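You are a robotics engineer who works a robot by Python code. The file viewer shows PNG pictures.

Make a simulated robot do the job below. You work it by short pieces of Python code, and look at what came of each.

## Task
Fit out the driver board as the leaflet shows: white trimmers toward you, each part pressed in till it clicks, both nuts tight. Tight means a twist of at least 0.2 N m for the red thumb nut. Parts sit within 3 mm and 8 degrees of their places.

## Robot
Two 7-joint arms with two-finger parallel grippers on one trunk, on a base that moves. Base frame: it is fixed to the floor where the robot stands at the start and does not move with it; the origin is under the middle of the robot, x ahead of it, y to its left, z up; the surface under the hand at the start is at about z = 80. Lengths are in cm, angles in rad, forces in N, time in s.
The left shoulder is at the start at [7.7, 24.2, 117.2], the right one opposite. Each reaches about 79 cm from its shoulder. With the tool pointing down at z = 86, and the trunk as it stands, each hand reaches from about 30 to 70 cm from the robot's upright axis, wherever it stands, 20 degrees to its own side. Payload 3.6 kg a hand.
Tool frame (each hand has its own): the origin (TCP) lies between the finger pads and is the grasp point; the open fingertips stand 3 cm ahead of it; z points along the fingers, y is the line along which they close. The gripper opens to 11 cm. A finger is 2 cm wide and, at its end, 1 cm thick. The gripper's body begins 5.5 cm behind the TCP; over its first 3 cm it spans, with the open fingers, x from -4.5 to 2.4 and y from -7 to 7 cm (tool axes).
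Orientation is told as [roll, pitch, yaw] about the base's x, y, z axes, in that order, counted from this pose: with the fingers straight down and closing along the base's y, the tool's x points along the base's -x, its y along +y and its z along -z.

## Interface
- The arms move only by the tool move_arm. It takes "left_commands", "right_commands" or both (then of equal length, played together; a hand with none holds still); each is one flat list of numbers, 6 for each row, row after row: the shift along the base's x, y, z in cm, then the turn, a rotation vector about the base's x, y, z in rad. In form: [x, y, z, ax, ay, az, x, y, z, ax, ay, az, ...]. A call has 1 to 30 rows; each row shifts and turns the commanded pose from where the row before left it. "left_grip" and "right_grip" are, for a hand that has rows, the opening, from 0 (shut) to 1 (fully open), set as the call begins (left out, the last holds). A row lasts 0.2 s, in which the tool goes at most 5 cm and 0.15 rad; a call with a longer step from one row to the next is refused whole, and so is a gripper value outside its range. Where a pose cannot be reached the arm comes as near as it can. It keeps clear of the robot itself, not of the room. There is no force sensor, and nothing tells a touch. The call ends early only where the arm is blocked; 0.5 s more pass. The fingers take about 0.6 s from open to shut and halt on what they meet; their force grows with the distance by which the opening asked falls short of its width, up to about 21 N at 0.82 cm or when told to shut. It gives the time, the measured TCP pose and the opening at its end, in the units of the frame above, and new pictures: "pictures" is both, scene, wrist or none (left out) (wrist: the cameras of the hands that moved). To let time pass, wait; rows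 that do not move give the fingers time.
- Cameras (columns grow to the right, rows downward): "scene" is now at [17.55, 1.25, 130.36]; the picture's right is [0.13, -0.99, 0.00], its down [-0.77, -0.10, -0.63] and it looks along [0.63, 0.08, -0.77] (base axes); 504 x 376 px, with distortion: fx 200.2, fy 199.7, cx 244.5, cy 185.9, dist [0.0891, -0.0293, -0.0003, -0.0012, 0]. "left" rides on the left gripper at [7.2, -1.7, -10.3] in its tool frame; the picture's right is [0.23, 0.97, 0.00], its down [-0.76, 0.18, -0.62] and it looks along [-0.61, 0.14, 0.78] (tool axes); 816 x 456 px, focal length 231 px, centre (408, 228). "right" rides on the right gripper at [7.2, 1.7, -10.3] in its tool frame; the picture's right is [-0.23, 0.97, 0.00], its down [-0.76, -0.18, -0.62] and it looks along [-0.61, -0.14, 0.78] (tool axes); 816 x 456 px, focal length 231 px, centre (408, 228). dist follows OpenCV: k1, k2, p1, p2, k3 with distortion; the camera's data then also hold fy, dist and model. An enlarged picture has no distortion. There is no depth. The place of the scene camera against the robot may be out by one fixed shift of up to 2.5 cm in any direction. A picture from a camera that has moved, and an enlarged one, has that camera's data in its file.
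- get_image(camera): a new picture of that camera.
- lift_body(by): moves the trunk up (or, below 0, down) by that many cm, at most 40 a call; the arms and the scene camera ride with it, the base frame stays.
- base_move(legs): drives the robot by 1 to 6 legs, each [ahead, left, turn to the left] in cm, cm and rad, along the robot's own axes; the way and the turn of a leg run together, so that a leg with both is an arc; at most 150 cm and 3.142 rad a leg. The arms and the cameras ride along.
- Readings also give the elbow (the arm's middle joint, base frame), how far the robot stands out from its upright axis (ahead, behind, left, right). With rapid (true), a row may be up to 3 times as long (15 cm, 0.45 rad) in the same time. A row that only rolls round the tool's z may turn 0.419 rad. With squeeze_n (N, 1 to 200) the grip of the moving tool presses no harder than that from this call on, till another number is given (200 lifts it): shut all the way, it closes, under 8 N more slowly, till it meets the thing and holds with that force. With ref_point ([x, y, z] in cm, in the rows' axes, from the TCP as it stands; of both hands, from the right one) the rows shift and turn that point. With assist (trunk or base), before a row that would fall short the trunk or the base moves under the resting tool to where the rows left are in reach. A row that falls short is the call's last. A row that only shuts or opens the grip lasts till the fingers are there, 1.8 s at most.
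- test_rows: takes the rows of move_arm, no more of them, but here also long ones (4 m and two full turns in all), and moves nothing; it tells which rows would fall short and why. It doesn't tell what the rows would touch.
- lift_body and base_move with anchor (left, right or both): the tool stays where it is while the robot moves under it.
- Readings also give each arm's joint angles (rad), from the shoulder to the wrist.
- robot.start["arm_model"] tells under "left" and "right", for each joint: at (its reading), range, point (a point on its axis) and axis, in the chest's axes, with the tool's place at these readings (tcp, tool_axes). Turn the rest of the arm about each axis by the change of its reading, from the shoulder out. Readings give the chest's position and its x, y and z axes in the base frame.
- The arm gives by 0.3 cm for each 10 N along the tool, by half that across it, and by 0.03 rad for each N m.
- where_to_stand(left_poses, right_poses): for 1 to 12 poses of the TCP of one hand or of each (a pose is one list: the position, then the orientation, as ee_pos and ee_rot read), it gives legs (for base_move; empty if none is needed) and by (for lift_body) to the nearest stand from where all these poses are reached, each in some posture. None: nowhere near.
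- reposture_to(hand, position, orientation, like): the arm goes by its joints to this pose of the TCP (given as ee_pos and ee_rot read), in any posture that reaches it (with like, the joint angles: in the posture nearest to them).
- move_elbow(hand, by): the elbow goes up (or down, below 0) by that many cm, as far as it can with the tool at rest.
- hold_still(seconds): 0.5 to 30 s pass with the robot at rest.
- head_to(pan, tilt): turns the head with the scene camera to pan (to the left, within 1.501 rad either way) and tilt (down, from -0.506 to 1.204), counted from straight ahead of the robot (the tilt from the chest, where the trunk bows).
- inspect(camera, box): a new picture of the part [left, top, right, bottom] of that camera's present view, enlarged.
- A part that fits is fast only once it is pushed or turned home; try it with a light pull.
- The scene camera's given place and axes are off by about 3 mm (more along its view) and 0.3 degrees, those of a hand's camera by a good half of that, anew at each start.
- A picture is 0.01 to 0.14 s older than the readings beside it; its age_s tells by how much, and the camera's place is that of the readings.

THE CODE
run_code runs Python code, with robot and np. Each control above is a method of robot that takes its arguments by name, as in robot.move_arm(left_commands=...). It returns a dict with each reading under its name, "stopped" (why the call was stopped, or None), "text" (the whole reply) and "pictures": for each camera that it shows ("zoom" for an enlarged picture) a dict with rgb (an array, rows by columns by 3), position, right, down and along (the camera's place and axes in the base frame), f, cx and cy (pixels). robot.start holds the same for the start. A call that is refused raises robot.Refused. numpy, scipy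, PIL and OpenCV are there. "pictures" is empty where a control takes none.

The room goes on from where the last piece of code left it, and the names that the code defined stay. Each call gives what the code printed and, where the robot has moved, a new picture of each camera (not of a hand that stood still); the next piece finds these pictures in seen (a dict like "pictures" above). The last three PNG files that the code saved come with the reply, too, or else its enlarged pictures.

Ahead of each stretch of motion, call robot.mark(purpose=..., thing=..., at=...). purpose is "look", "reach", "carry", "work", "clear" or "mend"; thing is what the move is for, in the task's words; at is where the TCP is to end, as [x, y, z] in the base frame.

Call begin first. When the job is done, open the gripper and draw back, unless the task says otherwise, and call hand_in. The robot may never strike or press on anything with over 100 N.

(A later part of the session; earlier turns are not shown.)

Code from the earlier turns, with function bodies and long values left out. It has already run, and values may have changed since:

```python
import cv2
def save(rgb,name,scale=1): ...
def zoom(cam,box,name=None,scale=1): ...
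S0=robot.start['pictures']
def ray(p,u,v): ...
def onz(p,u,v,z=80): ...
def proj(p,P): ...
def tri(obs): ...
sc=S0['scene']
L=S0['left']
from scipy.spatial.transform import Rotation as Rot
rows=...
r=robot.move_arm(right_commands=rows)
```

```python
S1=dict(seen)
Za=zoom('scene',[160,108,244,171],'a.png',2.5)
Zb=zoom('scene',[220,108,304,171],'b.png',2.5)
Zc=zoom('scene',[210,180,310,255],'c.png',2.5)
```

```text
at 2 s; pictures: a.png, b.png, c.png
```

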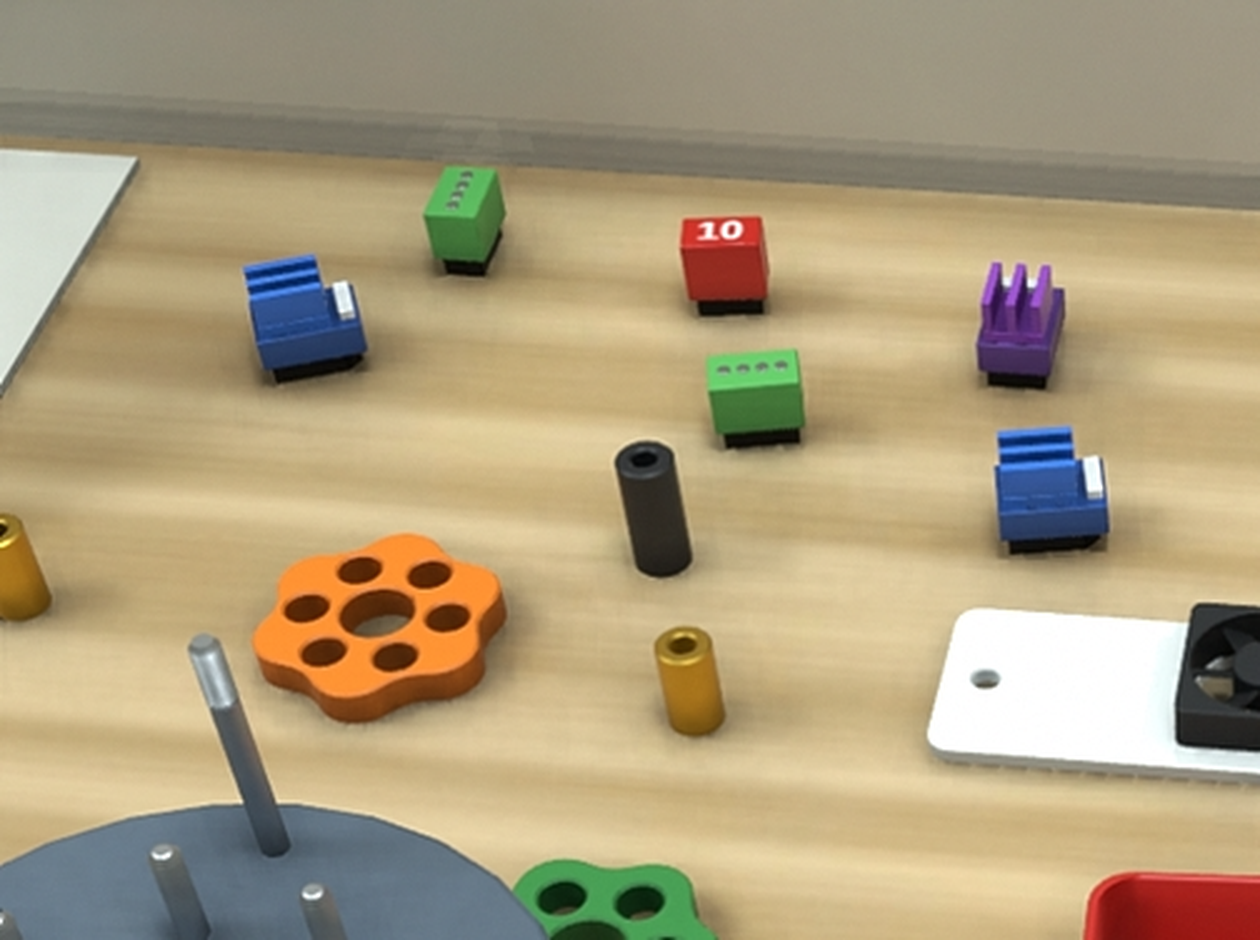

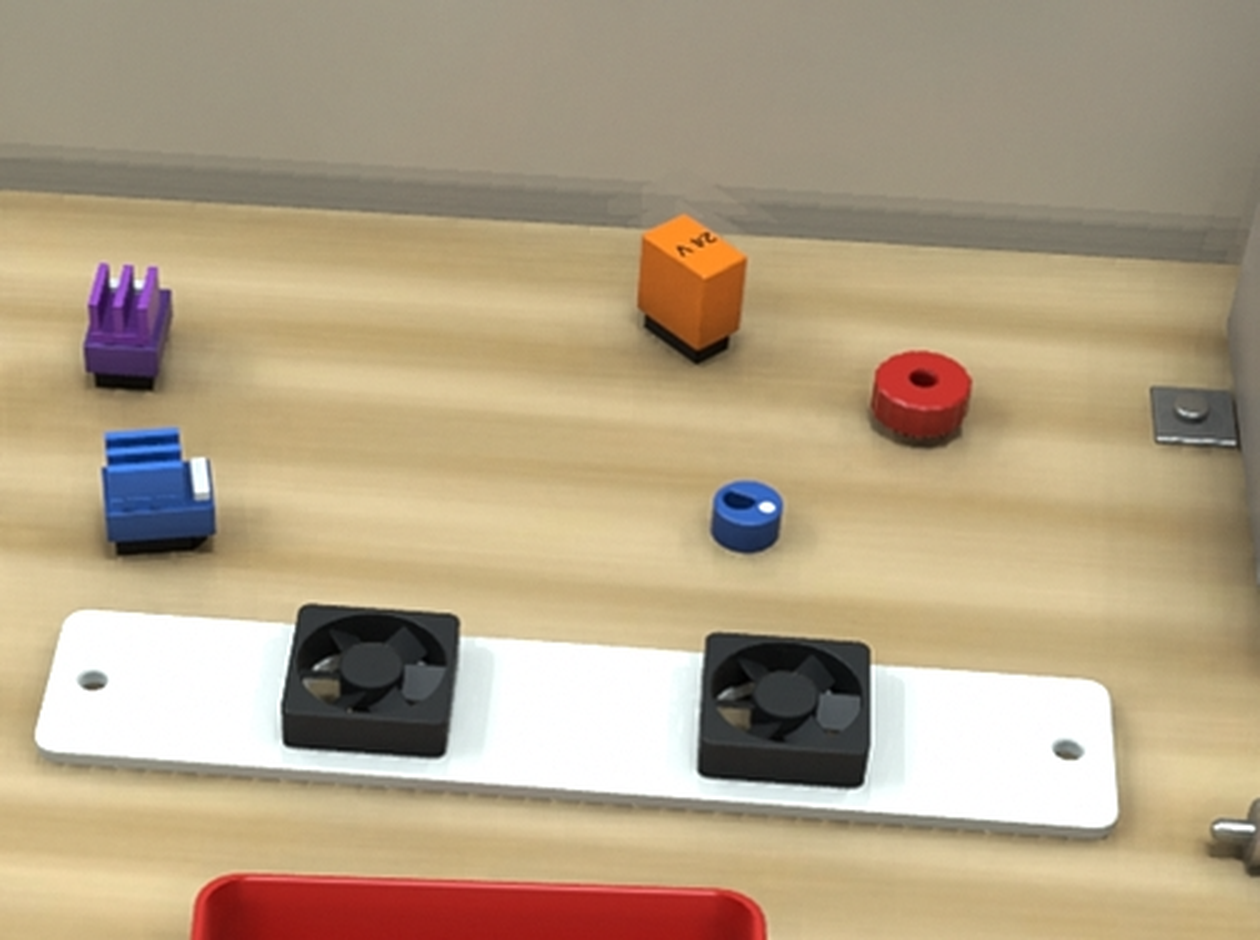

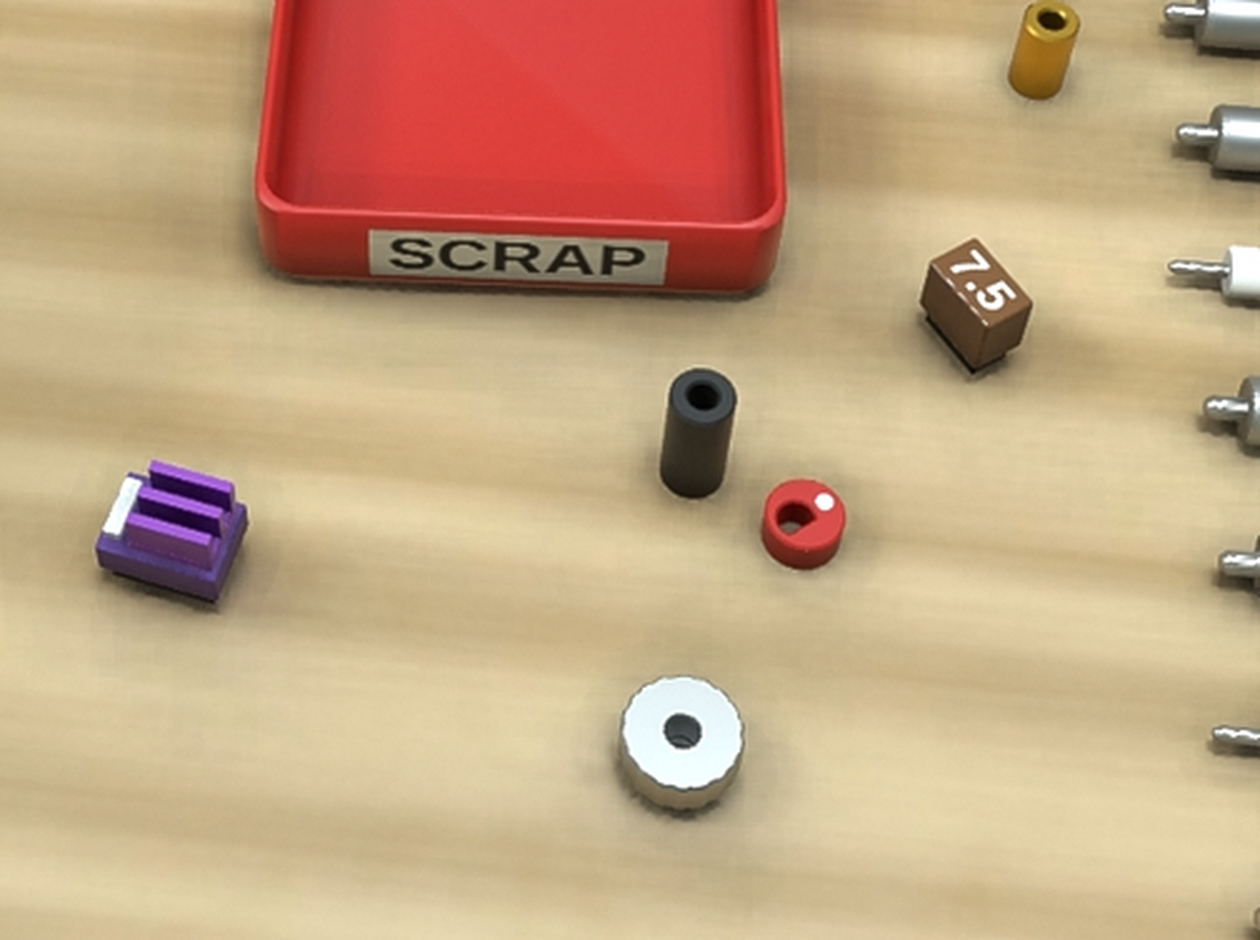

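```python
robot.mark(purpose='look',thing='the driver board and the way to it',at=[36.3,45.4,110.6])
r=robot.head_to(pan=1.0,tilt=0.85)
S2=r['pictures']['scene']
save(S2['rgb'],'a.png',2.5)
print({a:b for a,b in S2.items() if a!='rgb'})
for n,(u,v) in dict(leg1=(155,291),leg2=(405,322),basefront=(245,346),basel=(192,370),baser=(300,374)).items():
    print(n,onz(S1['scene'],u,v,0),onz(S1['scene'],u,v,25))
```

```text
{'position': array([ 13.55,   7.96, 130.6 ]), 'right': array([ 0.84, -0.54, -0.  ]), 'down': array([-0.41, -0.63, -0.66]), 'along': array([ 0.36,  0.55, -0.75]), 'f': 200.2, 'cx': 244.5, 'cy': 185.9, 'fy': 199.7, 'dist': array([ 0.09, -0.03, -0.  , -0.  ,  0.  ]), 'model': 'radial', 'age_s': 0.048}
leg1 [38.96 55.84  0.  ] [34.85 45.36 25.  ]
leg2 [ 43.28 -79.76   0.  ] [ 38.34 -64.22  25.  ]
basefront [21.44  1.43  0.  ] [20.7   1.39 25.  ]
basel [10.04 24.76  0.  ] [11.48 20.25 25.  ]
baser [ 15.3  -24.97   0.  ] [ 15.73 -19.94  25.  ]
at 3 s; pictures: scene, a.png
```

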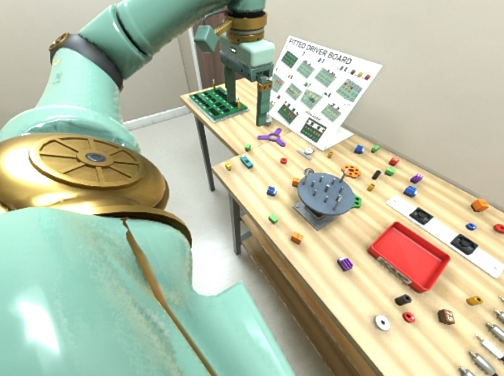

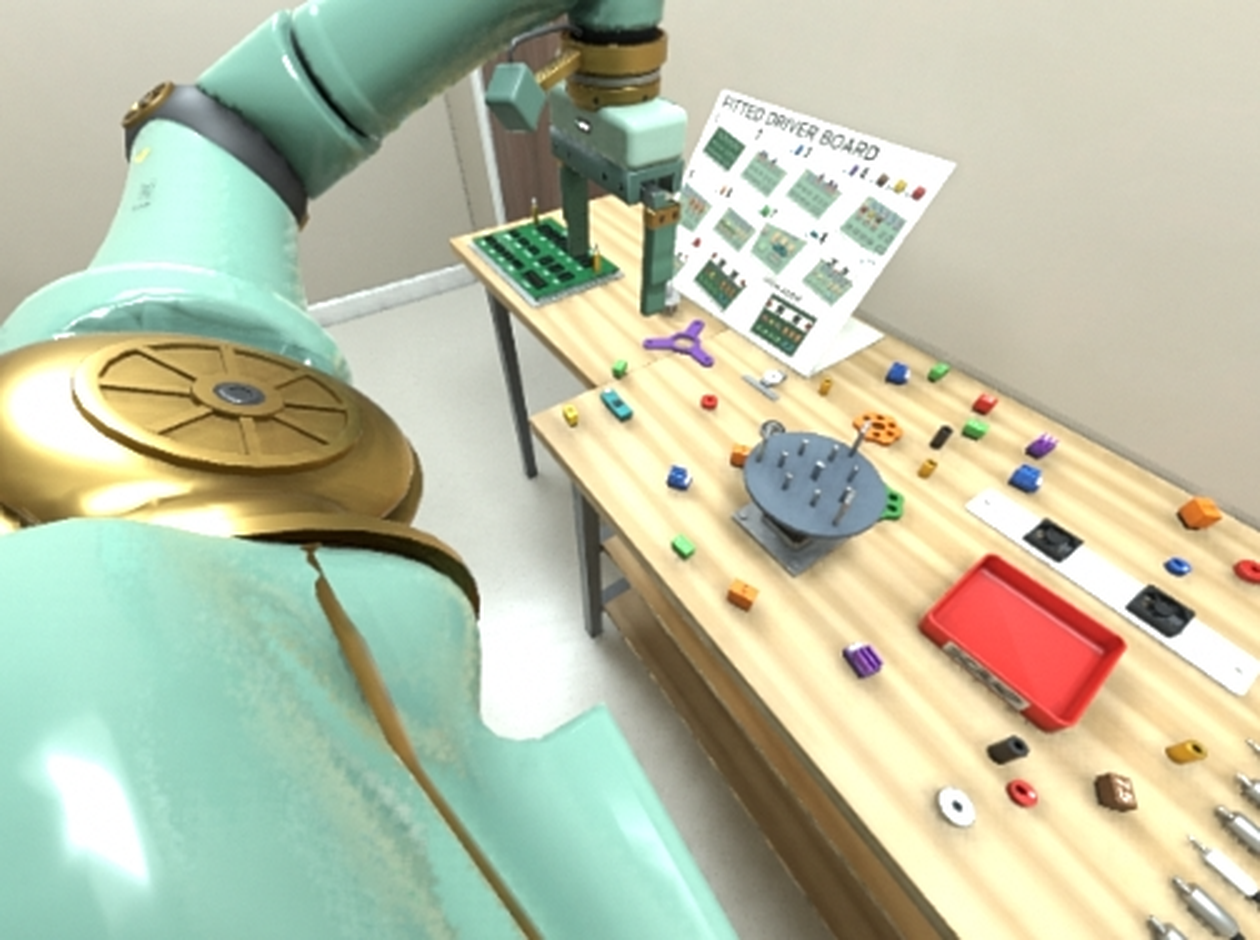

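```python
for n,(u,v) in dict(sk1=(310,325),sk2=(470,283),leg=(532,477),leg2=(594,637)).items():
    print(n,onz(S2,u/2.5,v/2.5,0))
for n,(u,v) in dict(back1=(885,335),back2=(1250,520),tl=(450,240),tb=(610,195),leafbot=(810,378)).items():
    print(n,onz(S2,u/2.5,v/2.5,80))
print('leaf top R',tri([(S2,957/2.5,163/2.5),(S0['scene'],138,49)]))
print('leaf top L',tri([(S2,724/2.5,90/2.5),(S0['scene'],10,41.5)]))
def wts(**k):
    r=robot.where_to_stand(**k); return r['text']
for yaw in (0,1.57,-1.57):
    print('B2 L',yaw,wts(left_poses=[[84,38,84,0,0,yaw]]))
    print('B3 R',yaw,wts(right_poses=[[77,15,84,0,0,yaw]]))
    print('G3 L',yaw,wts(left_poses=[[89,34,84,0,0,yaw]]))
    print('board L',yaw,wts(left_poses=[[61,91,86,0,0,yaw],[61,110,86,0,0,yaw],[48,110,86,0,0,yaw],[48,91,86,0,0,yaw]]))
    print('board R',yaw,wts(right_poses=[[61,91,86,0,0,yaw],[61,110,86,0,0,yaw],[48,110,86,0,0,yaw],[48,91,86,0,0,yaw]]))
```

```text
sk1 [  8.34 244.59   0.  ]
sk2 [ 81.48 242.89   0.  ]
leg [ 49.82 113.96   0.  ]
leg2 [38.72 55.54  0.  ]
back1 [91.92 44.69 80.  ]
back2 [95.03 -2.   80.  ]
tl [ 43.16 117.4   80.  ]
tb [ 84.74 119.1   80.  ]
leafbot [73.27 43.56 80.  ]
leaf top R (array([ 87.38,  44.17, 106.57]), [0.075, 0.075])
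leaf top L (array([ 85.03,  84.59, 106.85]), [0.114, 0.114])
B2 L 0 legs: [[15.0, 15.0, 0.0], [0.0, 0.0, -0.524]]
by: -10.0
B3 R 0 legs: [[15.0, 22.5, 0.0], [0.0, 0.0, 0.262]]
by: -10.0
G3 L 0 legs: [[15.0, 22.5, 0.0], [0.0, 0.0, -1.047]]
by: -10.0
board L 0 legs: [[7.5, 60.0, 0.0]]
by: -10.0
board R 0 legs: [[15.0, 97.5, 0.0], [0.0, 0.0, 0.262]]
by: 0.0
B2 L 1.57 legs: [[15.0, 15.0, 0.0], [0.0, 0.0, -0.524]]
by: -10.0
B3 R 1.57 legs: [[15.0, 22.5, 0.0], [0.0, 0.0, 0.262]]
by: -10.0
G3 L 1.57 legs: [[15.0, 22.5, 0.0], [0.0, 0.0, -1.047]]
by: -10.0
board L 1.57 legs: [[7.5, 60.0, 0.0]]
by: -10.0
board R 1.57 legs: [[22.5, 97.5, 0.0]]
by: 0.0
B2 L -1.57 legs: [[15.0, 15.0, 0.0], [0.0, 0.0, -0.524]]
by: -10.0
B3 R -1.57 legs: [[15.0, 22.5, 0.0], [0.0, 0.0, 0.262]]
by: -10.0
G3 L -1.57 legs: [[15.0, 22.5, 0.0], [0.0, 0.0, -1.047]]
by: -10.0
board L -1.57 legs: [[7.5, 60.0, 0.0]]
by: -10.0
board R -1.57 legs: [[22.5, 97.5, 0.0]]
by: 0.0
at 3 s; pictures: scene
```

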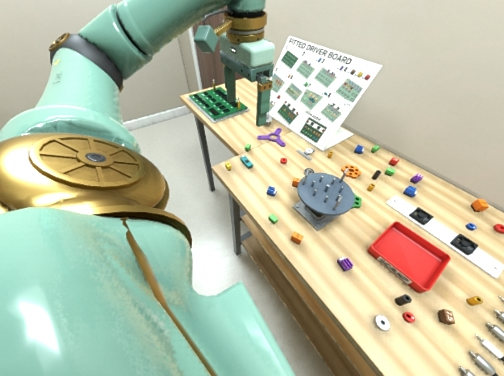

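```python
st=robot.start
for x in (64,68,72,76,80,84,88):
    t=robot.test_rows(left_commands=[x-36.28,24.2-45.38,84-110.63,0,0,0])
    print(x,t['text'])
print({k:v for k,v in t.items()})
```

```text
64 every row is in reach
68 left hand would fall short: row 1 (row 1: the arm is stretched; short by 2.1 cm and 0.0 rad; the last pose is in reach with the trunk moved by -15.0 cm; with assist the robot looks for a place from which the rows are in reach)
72 left hand would fall short: row 1 (row 1: the arm is stretched; short by 6.9 cm and 0.0 rad; the last pose is in reach with the trunk moved by -25.0 cm; with assist the robot looks for a place from which the rows are in reach)
76 left hand would fall short: row 1 (row 1: the arm is stretched; short by 11.5 cm and 0.0 rad; the last pose is in reach with the trunk moved by -20.0 cm; with assist the robot looks for a place from which the rows are in reach)
80 left hand would fall short: row 1 (row 1: the arm is stretched; short by 16.1 cm and 0.0 rad; no clear posture reaches the last pose from here; it does with the base 20.0 cm ahead and 0.0 to the left; with assist the robot looks for a place from which the rows are in reach)
84 left hand would fall short: row 1 (row 1: the arm is stretched; short by 20.5 cm and 0.0 rad; no clear posture reaches the last pose from here; it does with the base 20.0 cm ahead and 0.0 to the left and the trunk moved by -15.0; with assist the robot looks for a place from which the rows are in reach)
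88 left hand would fall short: row 1 (row 1: the arm is stretched; short by 24.8 cm and 0.0 rad; no clear posture reaches the last pose from here; it does with the base 20.0 cm ahead and 0.0 to the left and the trunk moved by -15.0; with assist the robot looks for a place from which the rows are in reach)
{'stopped': None, 'text': 'left hand would fall short: row 1 (row 1: the arm is stretched; short by 24.8 cm and 0.0 rad; no clear posture reaches the last pose from here; it does with the base 20.0 cm ahead and 0.0 to the left and the trunk moved by -15.0; with assist the robot looks for a place from which the rows are in reach)', 'left hand would fall short': 'row 1 (row 1: the arm is stretched; short by 24.8 cm and 0.0 rad; no clear posture reaches the last pose from here; it does with the base 20.0 cm ahead and 0.0 to the left and the trunk moved by -15.0; with assist the robot looks for a place from which the rows are in reach)', 'pictures': {}}
at 3 s; pictures: scene
```

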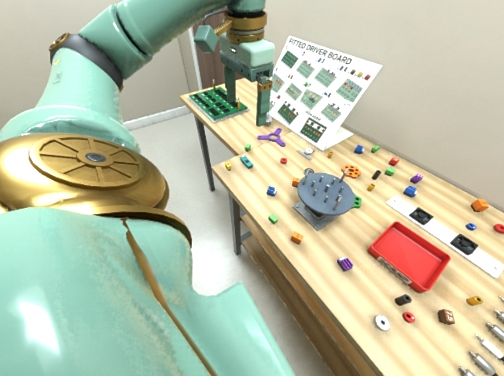

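```python
Zb1=zoom('left',[560,195,706,290],'a.png',1.8)
Zb2=zoom('right',[360,0,540,100],'b.png',1.5)
Zb3=zoom('left',[330,110,400,170],'c.png',1.5)
print(Zb1['f'],Zb3['f'])
```

```text
1106.8 1752.4
at 3 s; pictures: a.png, b.png, c.png
```

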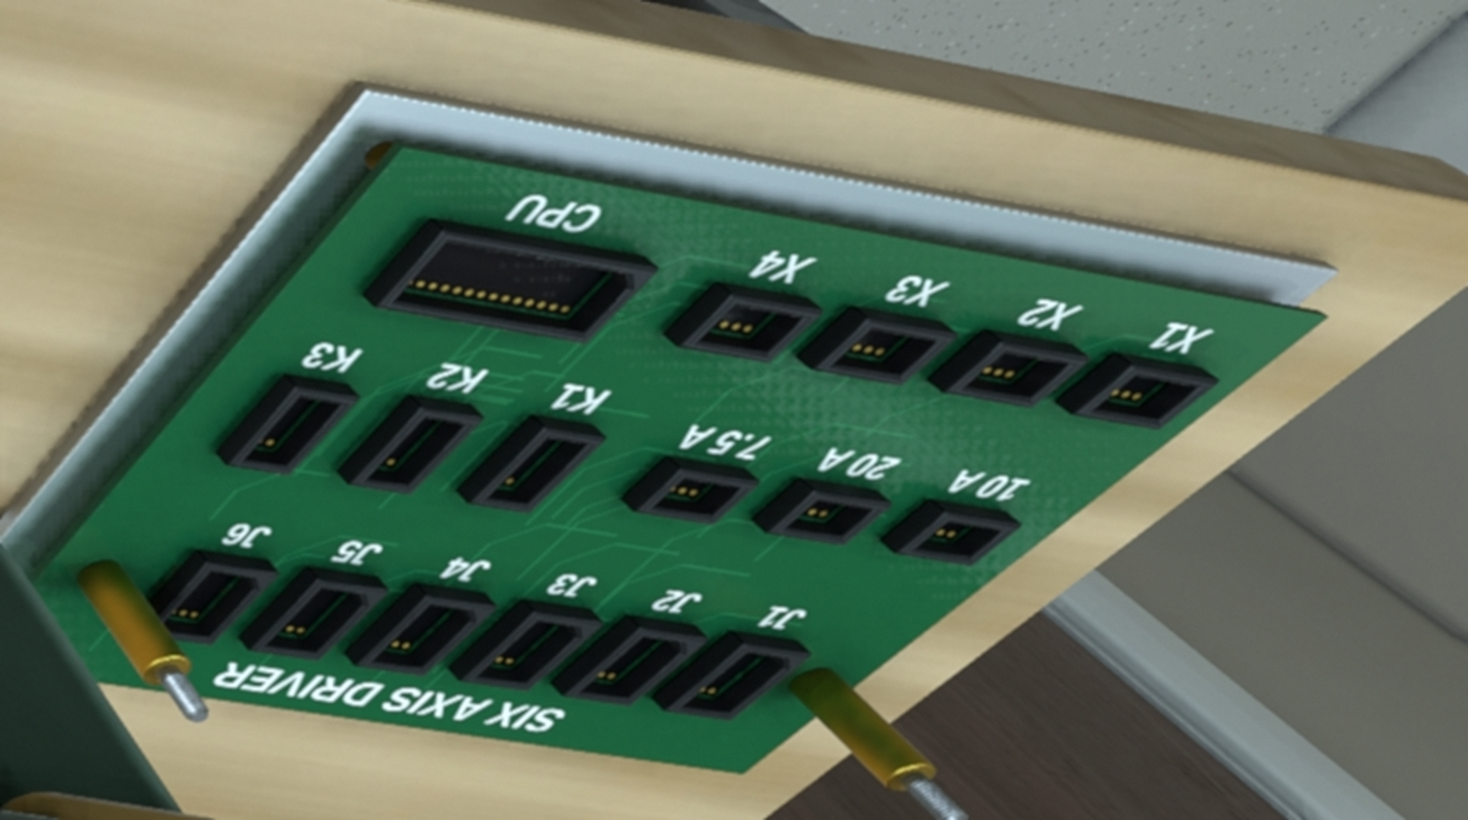

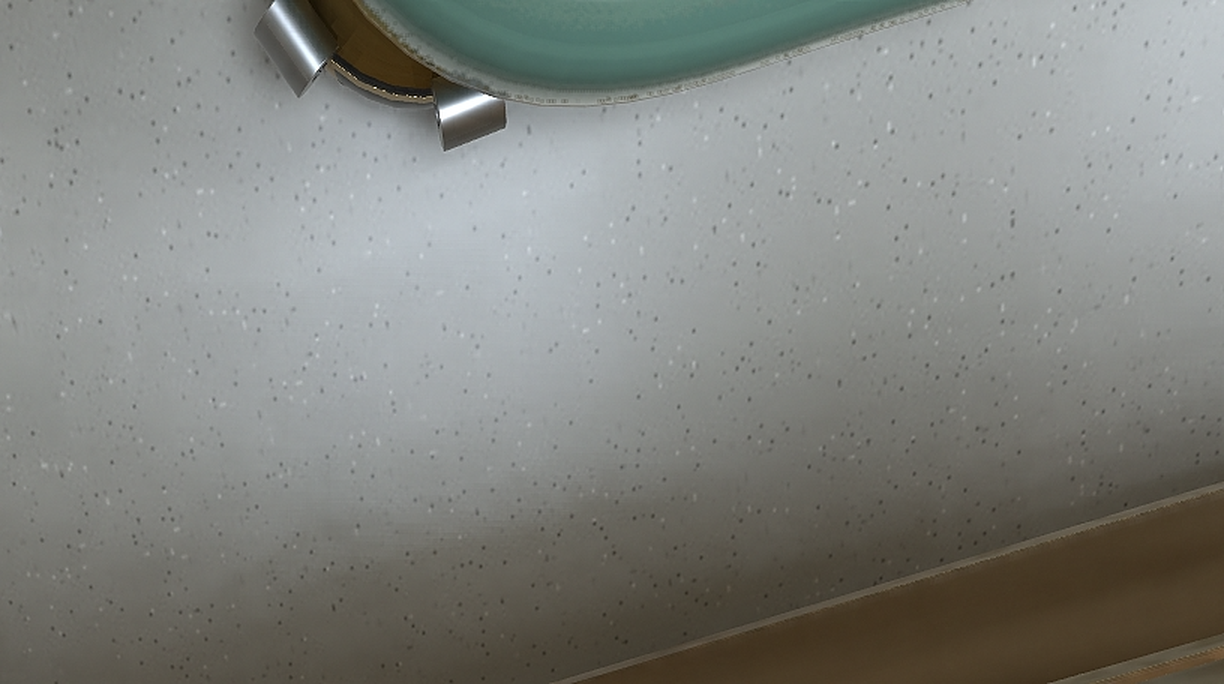

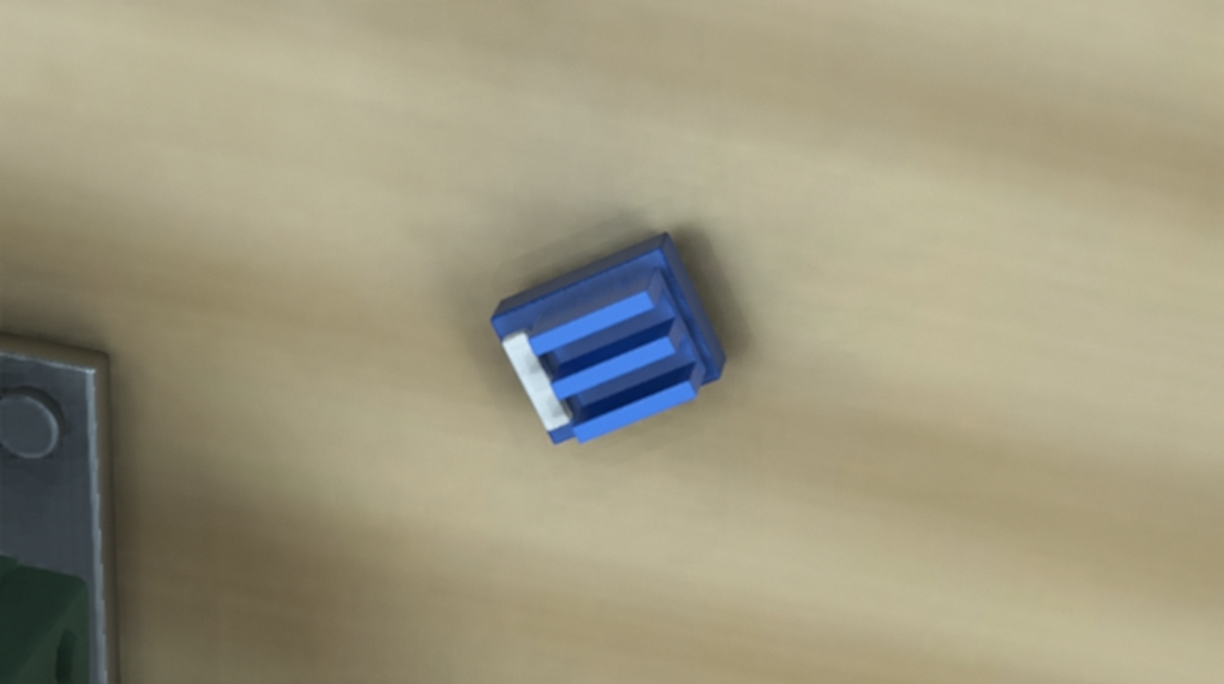

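```python
def oz(p,u,v,z,s): return onz(p,u/s,v/s,z)
for n,(u,v) in dict(pcb_fr=(398,146),pcb_fl=(1326,314),pcb_bl=(742,772),postR=(97,570),postL=(808,680)).items(): print(n,oz(Zb1,u,v,81.4,1.8))
for n,(u,v) in dict(J1=(748,678),J2=(645,664),J3=(540,648),J4=(435,634),J5=(328,618),J6=(220,601),F1=(962,534),F2=(833,513),F3=(700,492),K1=(545,468),K2=(420,449),K3=(297,428),X1=(1148,392),X2=(1018,370),X3=(886,349),X4=(752,326),CPU=(520,286)).items(): print(n,oz(Zb1,u,v,82.2,1.8))
for n,(u,v) in dict(a=(491,321),b=(661,250),c=(720,378),d=(555,443)).items(): print(n,oz(Zb3,u,v,81.6,1.5))
for z in (5,15,25):
    print(z,oz(Zb2,445,150,z,1.5),oz(Zb2,300,97,z,1.5),oz(Zb2,600,105,z,1.5),oz(Zb2,960,2,z,1.5),oz(Zb2,900,577,z,1.5))
AM=robot.start['arm_model']
def fk(hand,q,full=False):
    m=AM[hand]; R=np.eye(3); t=np.zeros(3); pts=[];axs=[]
    for i in range(7):
        a=np.array(m['axis'][i]);a=a/np.linalg.norm(a);p=np.array(m['point'][i])
        pts.append(R@p+t);axs.append(R@a)
        Ri=Rot.from_rotvec(a*(q[i]-m['at'][i])).as_matrix()
        t=R@(p-Ri@p)+t; R=R@Ri
    P=R@np.array(m['tcp'])+t; T=R@np.array(m['tool_axes']).T
    return (P,T,np.array(pts),np.array(axs)) if full else (P,T)
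ST=r if 'left_ee_pos' in r else None
print(r['text'])
C=np.array(r['chest axes']).T; cp=np.array(r['chest position'])
for h in ('left','right'):
    P,T=fk(h,r[h+'_joint angles']); print(C@P+cp,r[h+'_ee_pos'])
```

```text
pcb_fr [46.56 87.62 81.4 ]
pcb_fl [ 45.59 114.5   81.4 ]
pcb_bl [ 64.57 115.25  81.4 ]
postR [61.15 89.78 81.4 ]
postL [ 60.45 113.57  81.4 ]
J1 [ 60.14 110.37  82.2 ]
J2 [ 60.32 106.93  82.2 ]
J3 [ 60.43 103.41  82.2 ]
J4 [ 60.61 100.    82.2 ]
J5 [60.73 96.53 82.2 ]
J6 [60.82 93.04 82.2 ]
F1 [ 53.77 111.15  82.2 ]
F2 [ 53.91 107.    82.2 ]
F3 [ 54.08 102.82  82.2 ]
K1 [54.28 98.06 82.2 ]
K2 [54.45 94.3  82.2 ]
K3 [54.54 90.6  82.2 ]
X1 [ 48.39 111.2   82.2 ]
X2 [ 48.54 107.23  82.2 ]
X3 [ 48.74 103.32  82.2 ]
X4 [48.89 99.37 82.2 ]
CPU [49.13 92.7  82.2 ]
a [42.84 37.88 81.6 ]
b [41.28 40.18 81.6 ]
c [42.9  41.26 81.6 ]
d [44.43 38.98 81.6 ]
5 [ 18.98 -16.98   5.  ] [ 15.22 -24.01   5.  ] [19.09 -8.74  5.  ] [19.38  9.6   5.  ] [44.41  6.51  5.  ]
15 [ 19.4  -17.65  15.  ] [ 15.97 -24.05  15.  ] [ 19.49 -10.14  15.  ] [19.76  6.55 15.  ] [42.55  3.74 15.  ]
25 [ 19.81 -18.32  25.  ] [ 16.72 -24.09  25.  ] [ 19.9  -11.55  25.  ] [20.14  3.5  25.  ] [40.69  0.96 25.  ]
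t: 3.5
left_ee_pos: [36.28, 45.33, 110.64]
left_ee_rot: [0.0, -0.002, 0.002]
left_opening: 10.99
left_joint angles: [1.141, 1.508, -0.529, 1.984, 2.845, -2.662, 1.609]
left_elbow: [12.13, 55.33, 117.19]
right_ee_pos: [30.83, -26.3, 106.38]
right_ee_rot: [0.001, 0.0, 0.001]
right_opening: 10.99
right_joint angles: [2.274, 1.232, -1.789, 2.496, 2.557, -1.965, 1.894]
right_elbow: [19.47, -52.68, 123.44]
trunk travel left (down, up): [-28.8, 47.5]
robot x, y, heading: [0.04, 0.02, 0.001]
stands out: [41.1, 27.0, 61.7, 58.8]
chest position: [5.77, -0.02, 117.35]
chest axes: [[0.9872, 0.0, -0.1594], [0.0, 1.0, -0.0001], [0.1594, 0.0001, 0.9872]]
head pan, tilt: [0.998, 0.852]
[ 36.23  45.44 110.61] [36.28, 45.33, 110.64]
[ 30.84 -26.28 106.33] [30.83, -26.3, 106.38]
at 3 s; pictures: none, as the robot has not moved
```

```python
import time
from scipy.optimize import least_squares
R0=np.diag([-1.,1,-1])
def Rof(rpy): return Rot.from_euler('xyz',rpy).as_matrix()@R0
def Ryaw(y): return Rof([0,0,y])
def ik(hand,P,T,base=(0,0,0),chest=None,n=12,q0=None,seed=0):
    cpos,pitch=chest if chest else ((5.77,0,117.35),0.16)
    Rb=Rot.from_euler('z',base[2]).as_matrix()
    Cc=Rb@Rot.from_euler('y',pitch).as_matrix(); c=Rb@np.array(cpos)+[base[0],base[1],0]
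    Pl=Cc.T@(np.array(P)-c); Tl=Cc.T@T
    rg=np.array(AM[hand]['range']); out=[]; rng=np.random.default_rng(seed)
    qa=np.array(q0 if q0 is not None else AM[hand]['at'])
    def f(q):
        p,t=fk(hand,q); return np.r_[p-Pl,20*Rot.from_matrix(t@Tl.T).as_rotvec(),0.02*(q-qi)]
    for k in range(n):
        qi=qa.copy()
        if k: qi=qi+rng.normal(0,0.4,7); qi[6]=rng.uniform(-2.8,2.8)
        qi=np.clip(qi,rg[:,0]+.02,rg[:,1]-.02)
        s=least_squares(f,qi,bounds=(rg[:,0],rg[:,1]),max_nfev=60)
        if np.linalg.norm(s.fun[:6])<0.1:
            _,_,pts,_=fk(hand,s.x,True); out.append((s.x,Cc@pts[3]+c))
    return out
SB=(15,95,0)
for hand in ('left','right'):
  for P in ([60.2,110.4,86],[60.8,93,86],[48.5,111,86],[43,39.5,84]):
    for yaw in (-1.53,1.61):
        o=ik(hand,P,Ryaw(yaw),SB,n=6)
        print(hand,P,yaw,[ (np.round(q[4:],1).tolist(),round(e[2])) for q,e in o[:3]])
```

```text
left [60.2, 110.4, 86] -1.53 [([1.9, -2.6, 0.5], 96), ([1.9, -2.4, 0.4], 97), ([1.8, -2.3, 0.4], 100)]
left [60.2, 110.4, 86] 1.61 [([2.0, -2.9, -2.5], 93), ([2.0, -2.9, -2.5], 93), ([2.0, -2.9, -2.5], 93)]
left [60.8, 93, 86] -1.53 [([1.7, -2.3, 0.5], 100), ([1.7, -2.3, 0.5], 99), ([1.8, -2.0, 0.5], 104)]
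left [60.8, 93, 86] 1.61 [([2.5, -0.8, 3.0], 126), ([2.5, -0.8, 3.0], 126), ([1.7, -2.3, -2.6], 100)]
left [48.5, 111, 86] -1.53 [([2.1, -2.9, 0.9], 93), ([2.0, -2.7, 0.9], 94), ([1.8, -2.3, 0.7], 99)]
left [48.5, 111, 86] 1.61 [([2.1, -2.8, -2.3], 94), ([2.1, -2.9, -2.2], 93), ([2.1, -2.9, -2.2], 93)]
left [43, 39.5, 84] -1.53 []
left [43, 39.5, 84] 1.61 []
right [60.2, 110.4, 86] -1.53 [([2.0, -1.7, -2.9], 111), ([1.8, -1.8, -2.9], 109), ([2.0, -1.7, -2.9], 111)]
right [60.2, 110.4, 86] 1.61 [([2.0, -1.6, 0.2], 111), ([1.9, -1.7, 0.2], 110), ([2.0, -1.6, 0.2], 111)]
right [60.8, 93, 86] -1.53 [([2.3, -0.8, 3.0], 126), ([2.5, -0.7, 2.9], 127), ([1.9, -1.6, -2.9], 112)]
right [60.8, 93, 86] 1.61 [([1.9, -1.6, 0.3], 111), ([1.9, -1.6, 0.3], 111), ([2.0, -1.3, 0.2], 118)]
right [48.5, 111, 86] -1.53 [([1.9, -1.6, -2.5], 111), ([1.9, -1.8, -2.5], 109), ([1.9, -1.7, -2.5], 109)]
right [48.5, 111, 86] 1.61 [([1.9, -1.7, 0.7], 110), ([1.9, -1.7, 0.7], 109), ([2.1, -1.3, 0.5], 117)]
right [43, 39.5, 84] -1.53 [([1.8, -1.3, 2.0], 116), ([1.8, -1.3, 2.0], 117), ([-0.0, 0.2, -2.7], 131)]
right [43, 39.5, 84] 1.61 [([1.8, -1.4, -1.1], 114), ([1.8, -1.3, -1.1], 116), ([1.8, -1.3, -1.1], 116)]
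at 3 s; pictures: none, as the robot has not moved
```

```python
A=zoom('right',[630,215,816,319],'a.png',1.8)
B=zoom('scene',[310,100,430,190],'b.png',2.5)
Cz=zoom('scene',[190,0,300,130],'c.png',2.5)
```

```text
at 3 s; pictures: a.png, b.png, c.png
```

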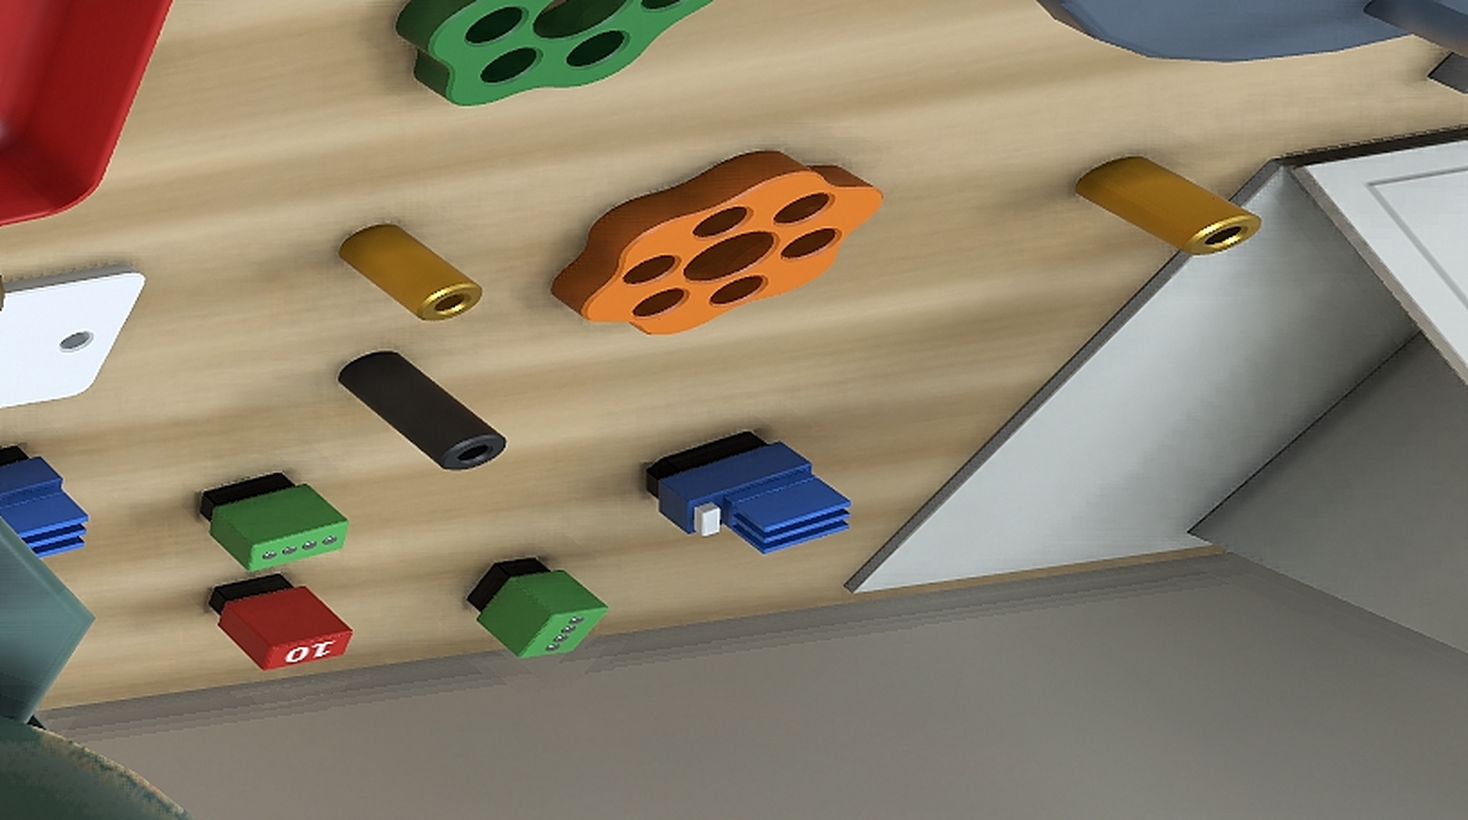

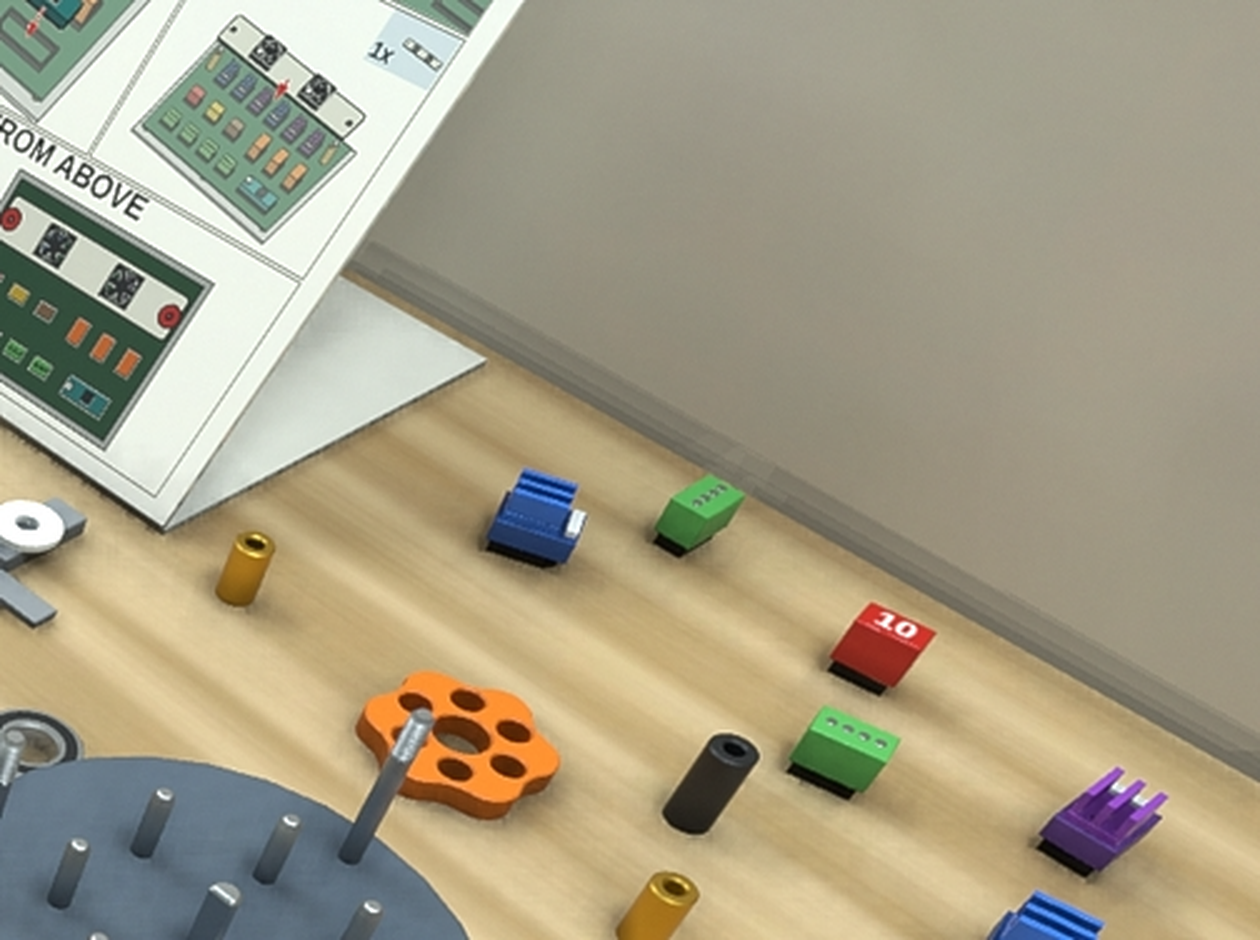

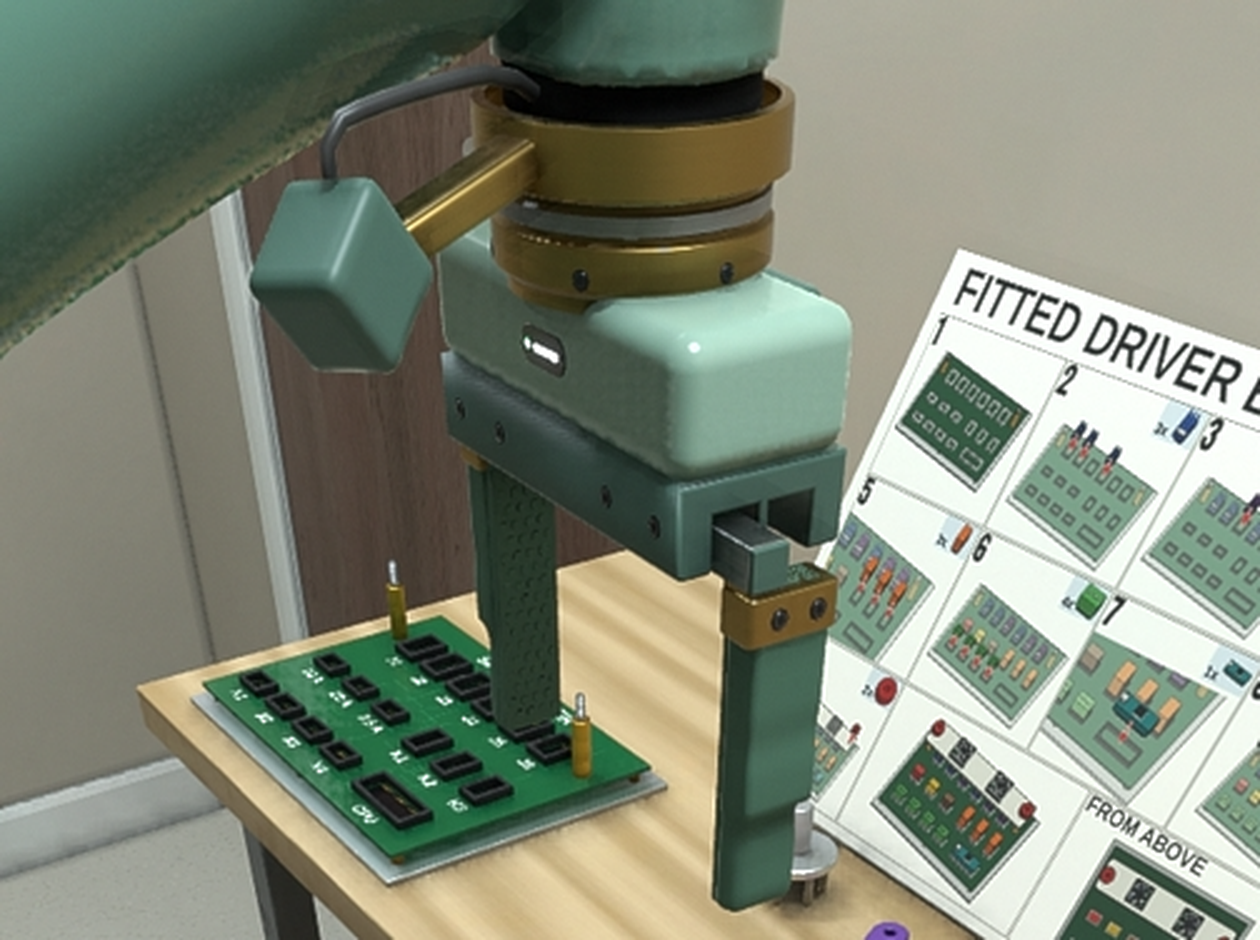

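```python
def sh(p,d,hd=0):
    q=dict(p); q['position']=np.array(p['position'])+Rot.from_euler('z',hd).apply(d); return q
def o_(p,u,v,s): return (p,(u+.5)/s-.5,(v+.5)/s-.5)
corr=[([o_(A,1226,234,1.8)],[o_(B,254,543,2.5)]),
([o_(A,475,452,1.8)],[o_(B,734,748,2.5),o_(Za,644,459,2.5)]),
([o_(A,451,302,1.8)],[o_(B,673,887,2.5),o_(Za,681,645,2.5)]),
([o_(A,855,592,1.8)],[o_(B,486,361,2.5),o_(Za,137,158,2.5)]),
([o_(A,76,340,1.8)],[o_(Za,985,679,2.5)]),
([o_(A,730,256,1.8)],[o_(B,459,735,2.5),o_(Za,378,613,2.5)]),
([o_(Zb1,197,712,1.8)],[o_(Cz,580,697,2.5)]),
([o_(Zb1,398,146,1.8)],[o_(Cz,388,857,2.5)]),
([o_(Zb1,1326,314,1.8)],[o_(Cz,203,685,2.5)]),
([o_(Zb1,742,772,1.8)],[o_(Cz,440,616,2.5)]),
([(S0['left'],90.5,58.5),(S0['right'],390,159.5),(S1['right'],599.5,134.5)],[o_(Zc,682,731,2.5)]),
([(S0['left'],105.5,116.5),(S0['right'],402,202),(S1['right'],596,181)],[o_(Zc,703,396,2.5)]),
([(S0['left'],404,212)],[(S0['scene'],117.5,176.2)]),
]
def res(d,pr=False):
    out=[]
    for h,s in corr:
        obs=h+[(sh(p,d),u,v) for p,u,v in s]
        X,e=tri(obs)
        for p,u,v in obs:
            o,dd=ray(p,u,v); out+=list((np.eye(3)-np.outer(dd,dd))@(X-o))
        if pr: print(X,e)
    return np.array(out)
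s=least_squares(res,[0,0,0]); DS=s.x; print(DS); res(DS,True)
print('B2 fin corner',tri([o_(A,850,500,1.8),o_(sh(B,DS),516,487,2.5),o_(sh(Za,DS),247,293,2.5)]))
print('B2 trimmer',tri([o_(A,709,522,1.8),o_(sh(B,DS),577,521,2.5),o_(sh(Za,DS),343,298,2.5)]))
print('leaf corner',tri([o_(A,1305,166,1.8),o_(sh(B,DS),164,526,2.5)]))
print('leaf top R',tri([(sh(S2,DS),957/2.5,163/2.5),(sh(S0['scene'],DS),138,49)]))
```

```text
[-0.36  1.9  -0.03]
[71.15 41.68 82.83] [0.053, 0.053]
[75.09 26.21 83.66] [0.045, 0.013, 0.058]
[69.56 23.97 82.71] [0.003, 0.052, 0.054]
[89.84 45.65 81.02] [0.132, 0.009, 0.13]
[71.48 17.17 80.81] [0.015, 0.015]
[71.16 32.27 81.35] [0.039, 0.065, 0.104]
[61.69 90.53 85.98] [0.025, 0.025]
[46.49 87.64 81.4 ] [0.073, 0.073]
[ 45.34 113.12  82.08] [0.093, 0.093]
[ 64.4  114.73  81.66] [0.079, 0.079]
[40.42  1.05 81.14] [0.113, 0.163, 0.132, 0.117]
[47.44  1.24 83.07] [0.291, 0.107, 0.234, 0.166]
[55.73 49.26 81.17] [0.071, 0.071]
B2 fin corner (array([80.83, 38.52, 83.25]), [0.214, 0.057, 0.158])
B2 trimmer (array([82.37, 36.64, 82.34]), [0.083, 0.029, 0.055])
leaf corner (array([71.22, 45.26, 81.09]), [0.078, 0.078])
leaf top R (array([ 87.02,  46.06, 106.54]), [0.075, 0.075])
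at 3 s; pictures: none, as the robot has not moved
```

```python
STATE={}
def upd(r):
    for k,v in r.items():
        if k not in('pictures','text'): STATE[k]=v
    if r.get('stopped'): print('STOPPED',r['stopped'])
    return r
def brief():
    s=STATE
    print('t',s['t'],'base',s['robot x, y, heading'],'chest',s['chest position'],'pitch %.3f'%np.arcsin(-s['chest axes'][0][2]),'out',s['stands out'])
    for h in('left','right'): print(' ',h,s[h+'_ee_pos'],s[h+'_ee_rot'],'open',s[h+'_opening'],'q',s[h+'_joint angles'],'elb',s[h+'_elbow'])
robot.mark(purpose='reach',thing='blue drivers at the back of the table',at=[36.3,45.3,110.6])
r=upd(robot.lift_body(by=-10,anchor='both'))
print(r['text'])
```

```text
t: 4.6
left_ee_pos: [36.28, 45.33, 110.63]
left_ee_rot: [0.0, -0.002, 0.002]
left_opening: 10.99
left_joint angles: [1.239, 1.513, -0.62, 1.984, 2.855, -2.662, 1.611]
left_elbow: [12.17, 55.19, 117.22]
left hand out of reach, approached as far as the arm can: row 1
right_ee_pos: [30.87, -26.34, 106.44]
right_ee_rot: [0.001, 0.0, 0.001]
right_opening: 10.99
right_joint angles: [2.253, 1.237, -1.747, 2.494, 2.581, -1.993, 1.911]
right_elbow: [19.41, -52.61, 123.03]
trunk travel left (down, up): [-28.2, 48.1]
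robot x, y, heading: [0.04, 0.02, 0.001]
stands out: [41.1, 27.0, 61.7, 58.8]
chest position: [5.91, -0.0, 117.03]
chest axes: [[0.9867, 0.0, -0.1624], [0.0, 1.0, -0.0001], [0.1624, 0.0001, 0.9867]]
head pan, tilt: [0.998, 0.852]
at 5 s; pictures: scene
```

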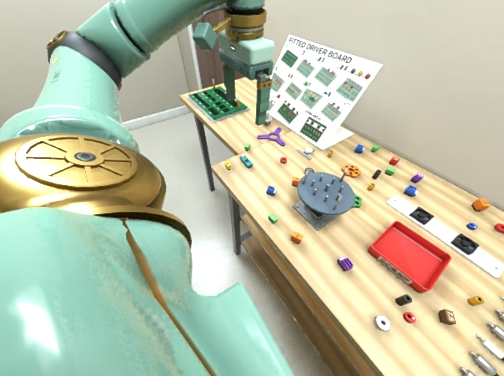

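```python
robot.mark(purpose='reach',thing='blue drivers at the back of the table',at=[36.3,45.3,101])
r=upd(robot.lift_body(by=-9.4))
print(r['text'])
```

```text
t: 6.4
left_ee_pos: [36.23, 45.38, 101.25]
left_ee_rot: [0.003, 0.005, -0.001]
left_opening: 10.99
left_joint angles: [0.787, 1.93, -0.295, 2.089, 2.628, -2.002, 1.049]
left_elbow: [8.68, 53.76, 117.67]
right_ee_pos: [33.0, -26.32, 94.92]
right_ee_rot: [0.0, 0.085, 0.001]
right_opening: 10.99
right_joint angles: [2.204, 1.246, -1.669, 2.512, 2.599, -2.026, 1.948]
right_elbow: [23.25, -52.93, 111.75]
trunk travel left (down, up): [-19.0, 57.3]
robot x, y, heading: [0.04, 0.02, 0.001]
stands out: [42.1, 27.0, 60.9, 58.8]
chest position: [9.45, 0.07, 107.68]
chest axes: [[0.965, -0.0002, -0.2621], [0.0002, 1.0, -0.0002], [0.2621, 0.0001, 0.965]]
head pan, tilt: [0.998, 0.852]
the right hand was carried 2.1 cm aside
at 6 s; pictures: scene, right, left
```

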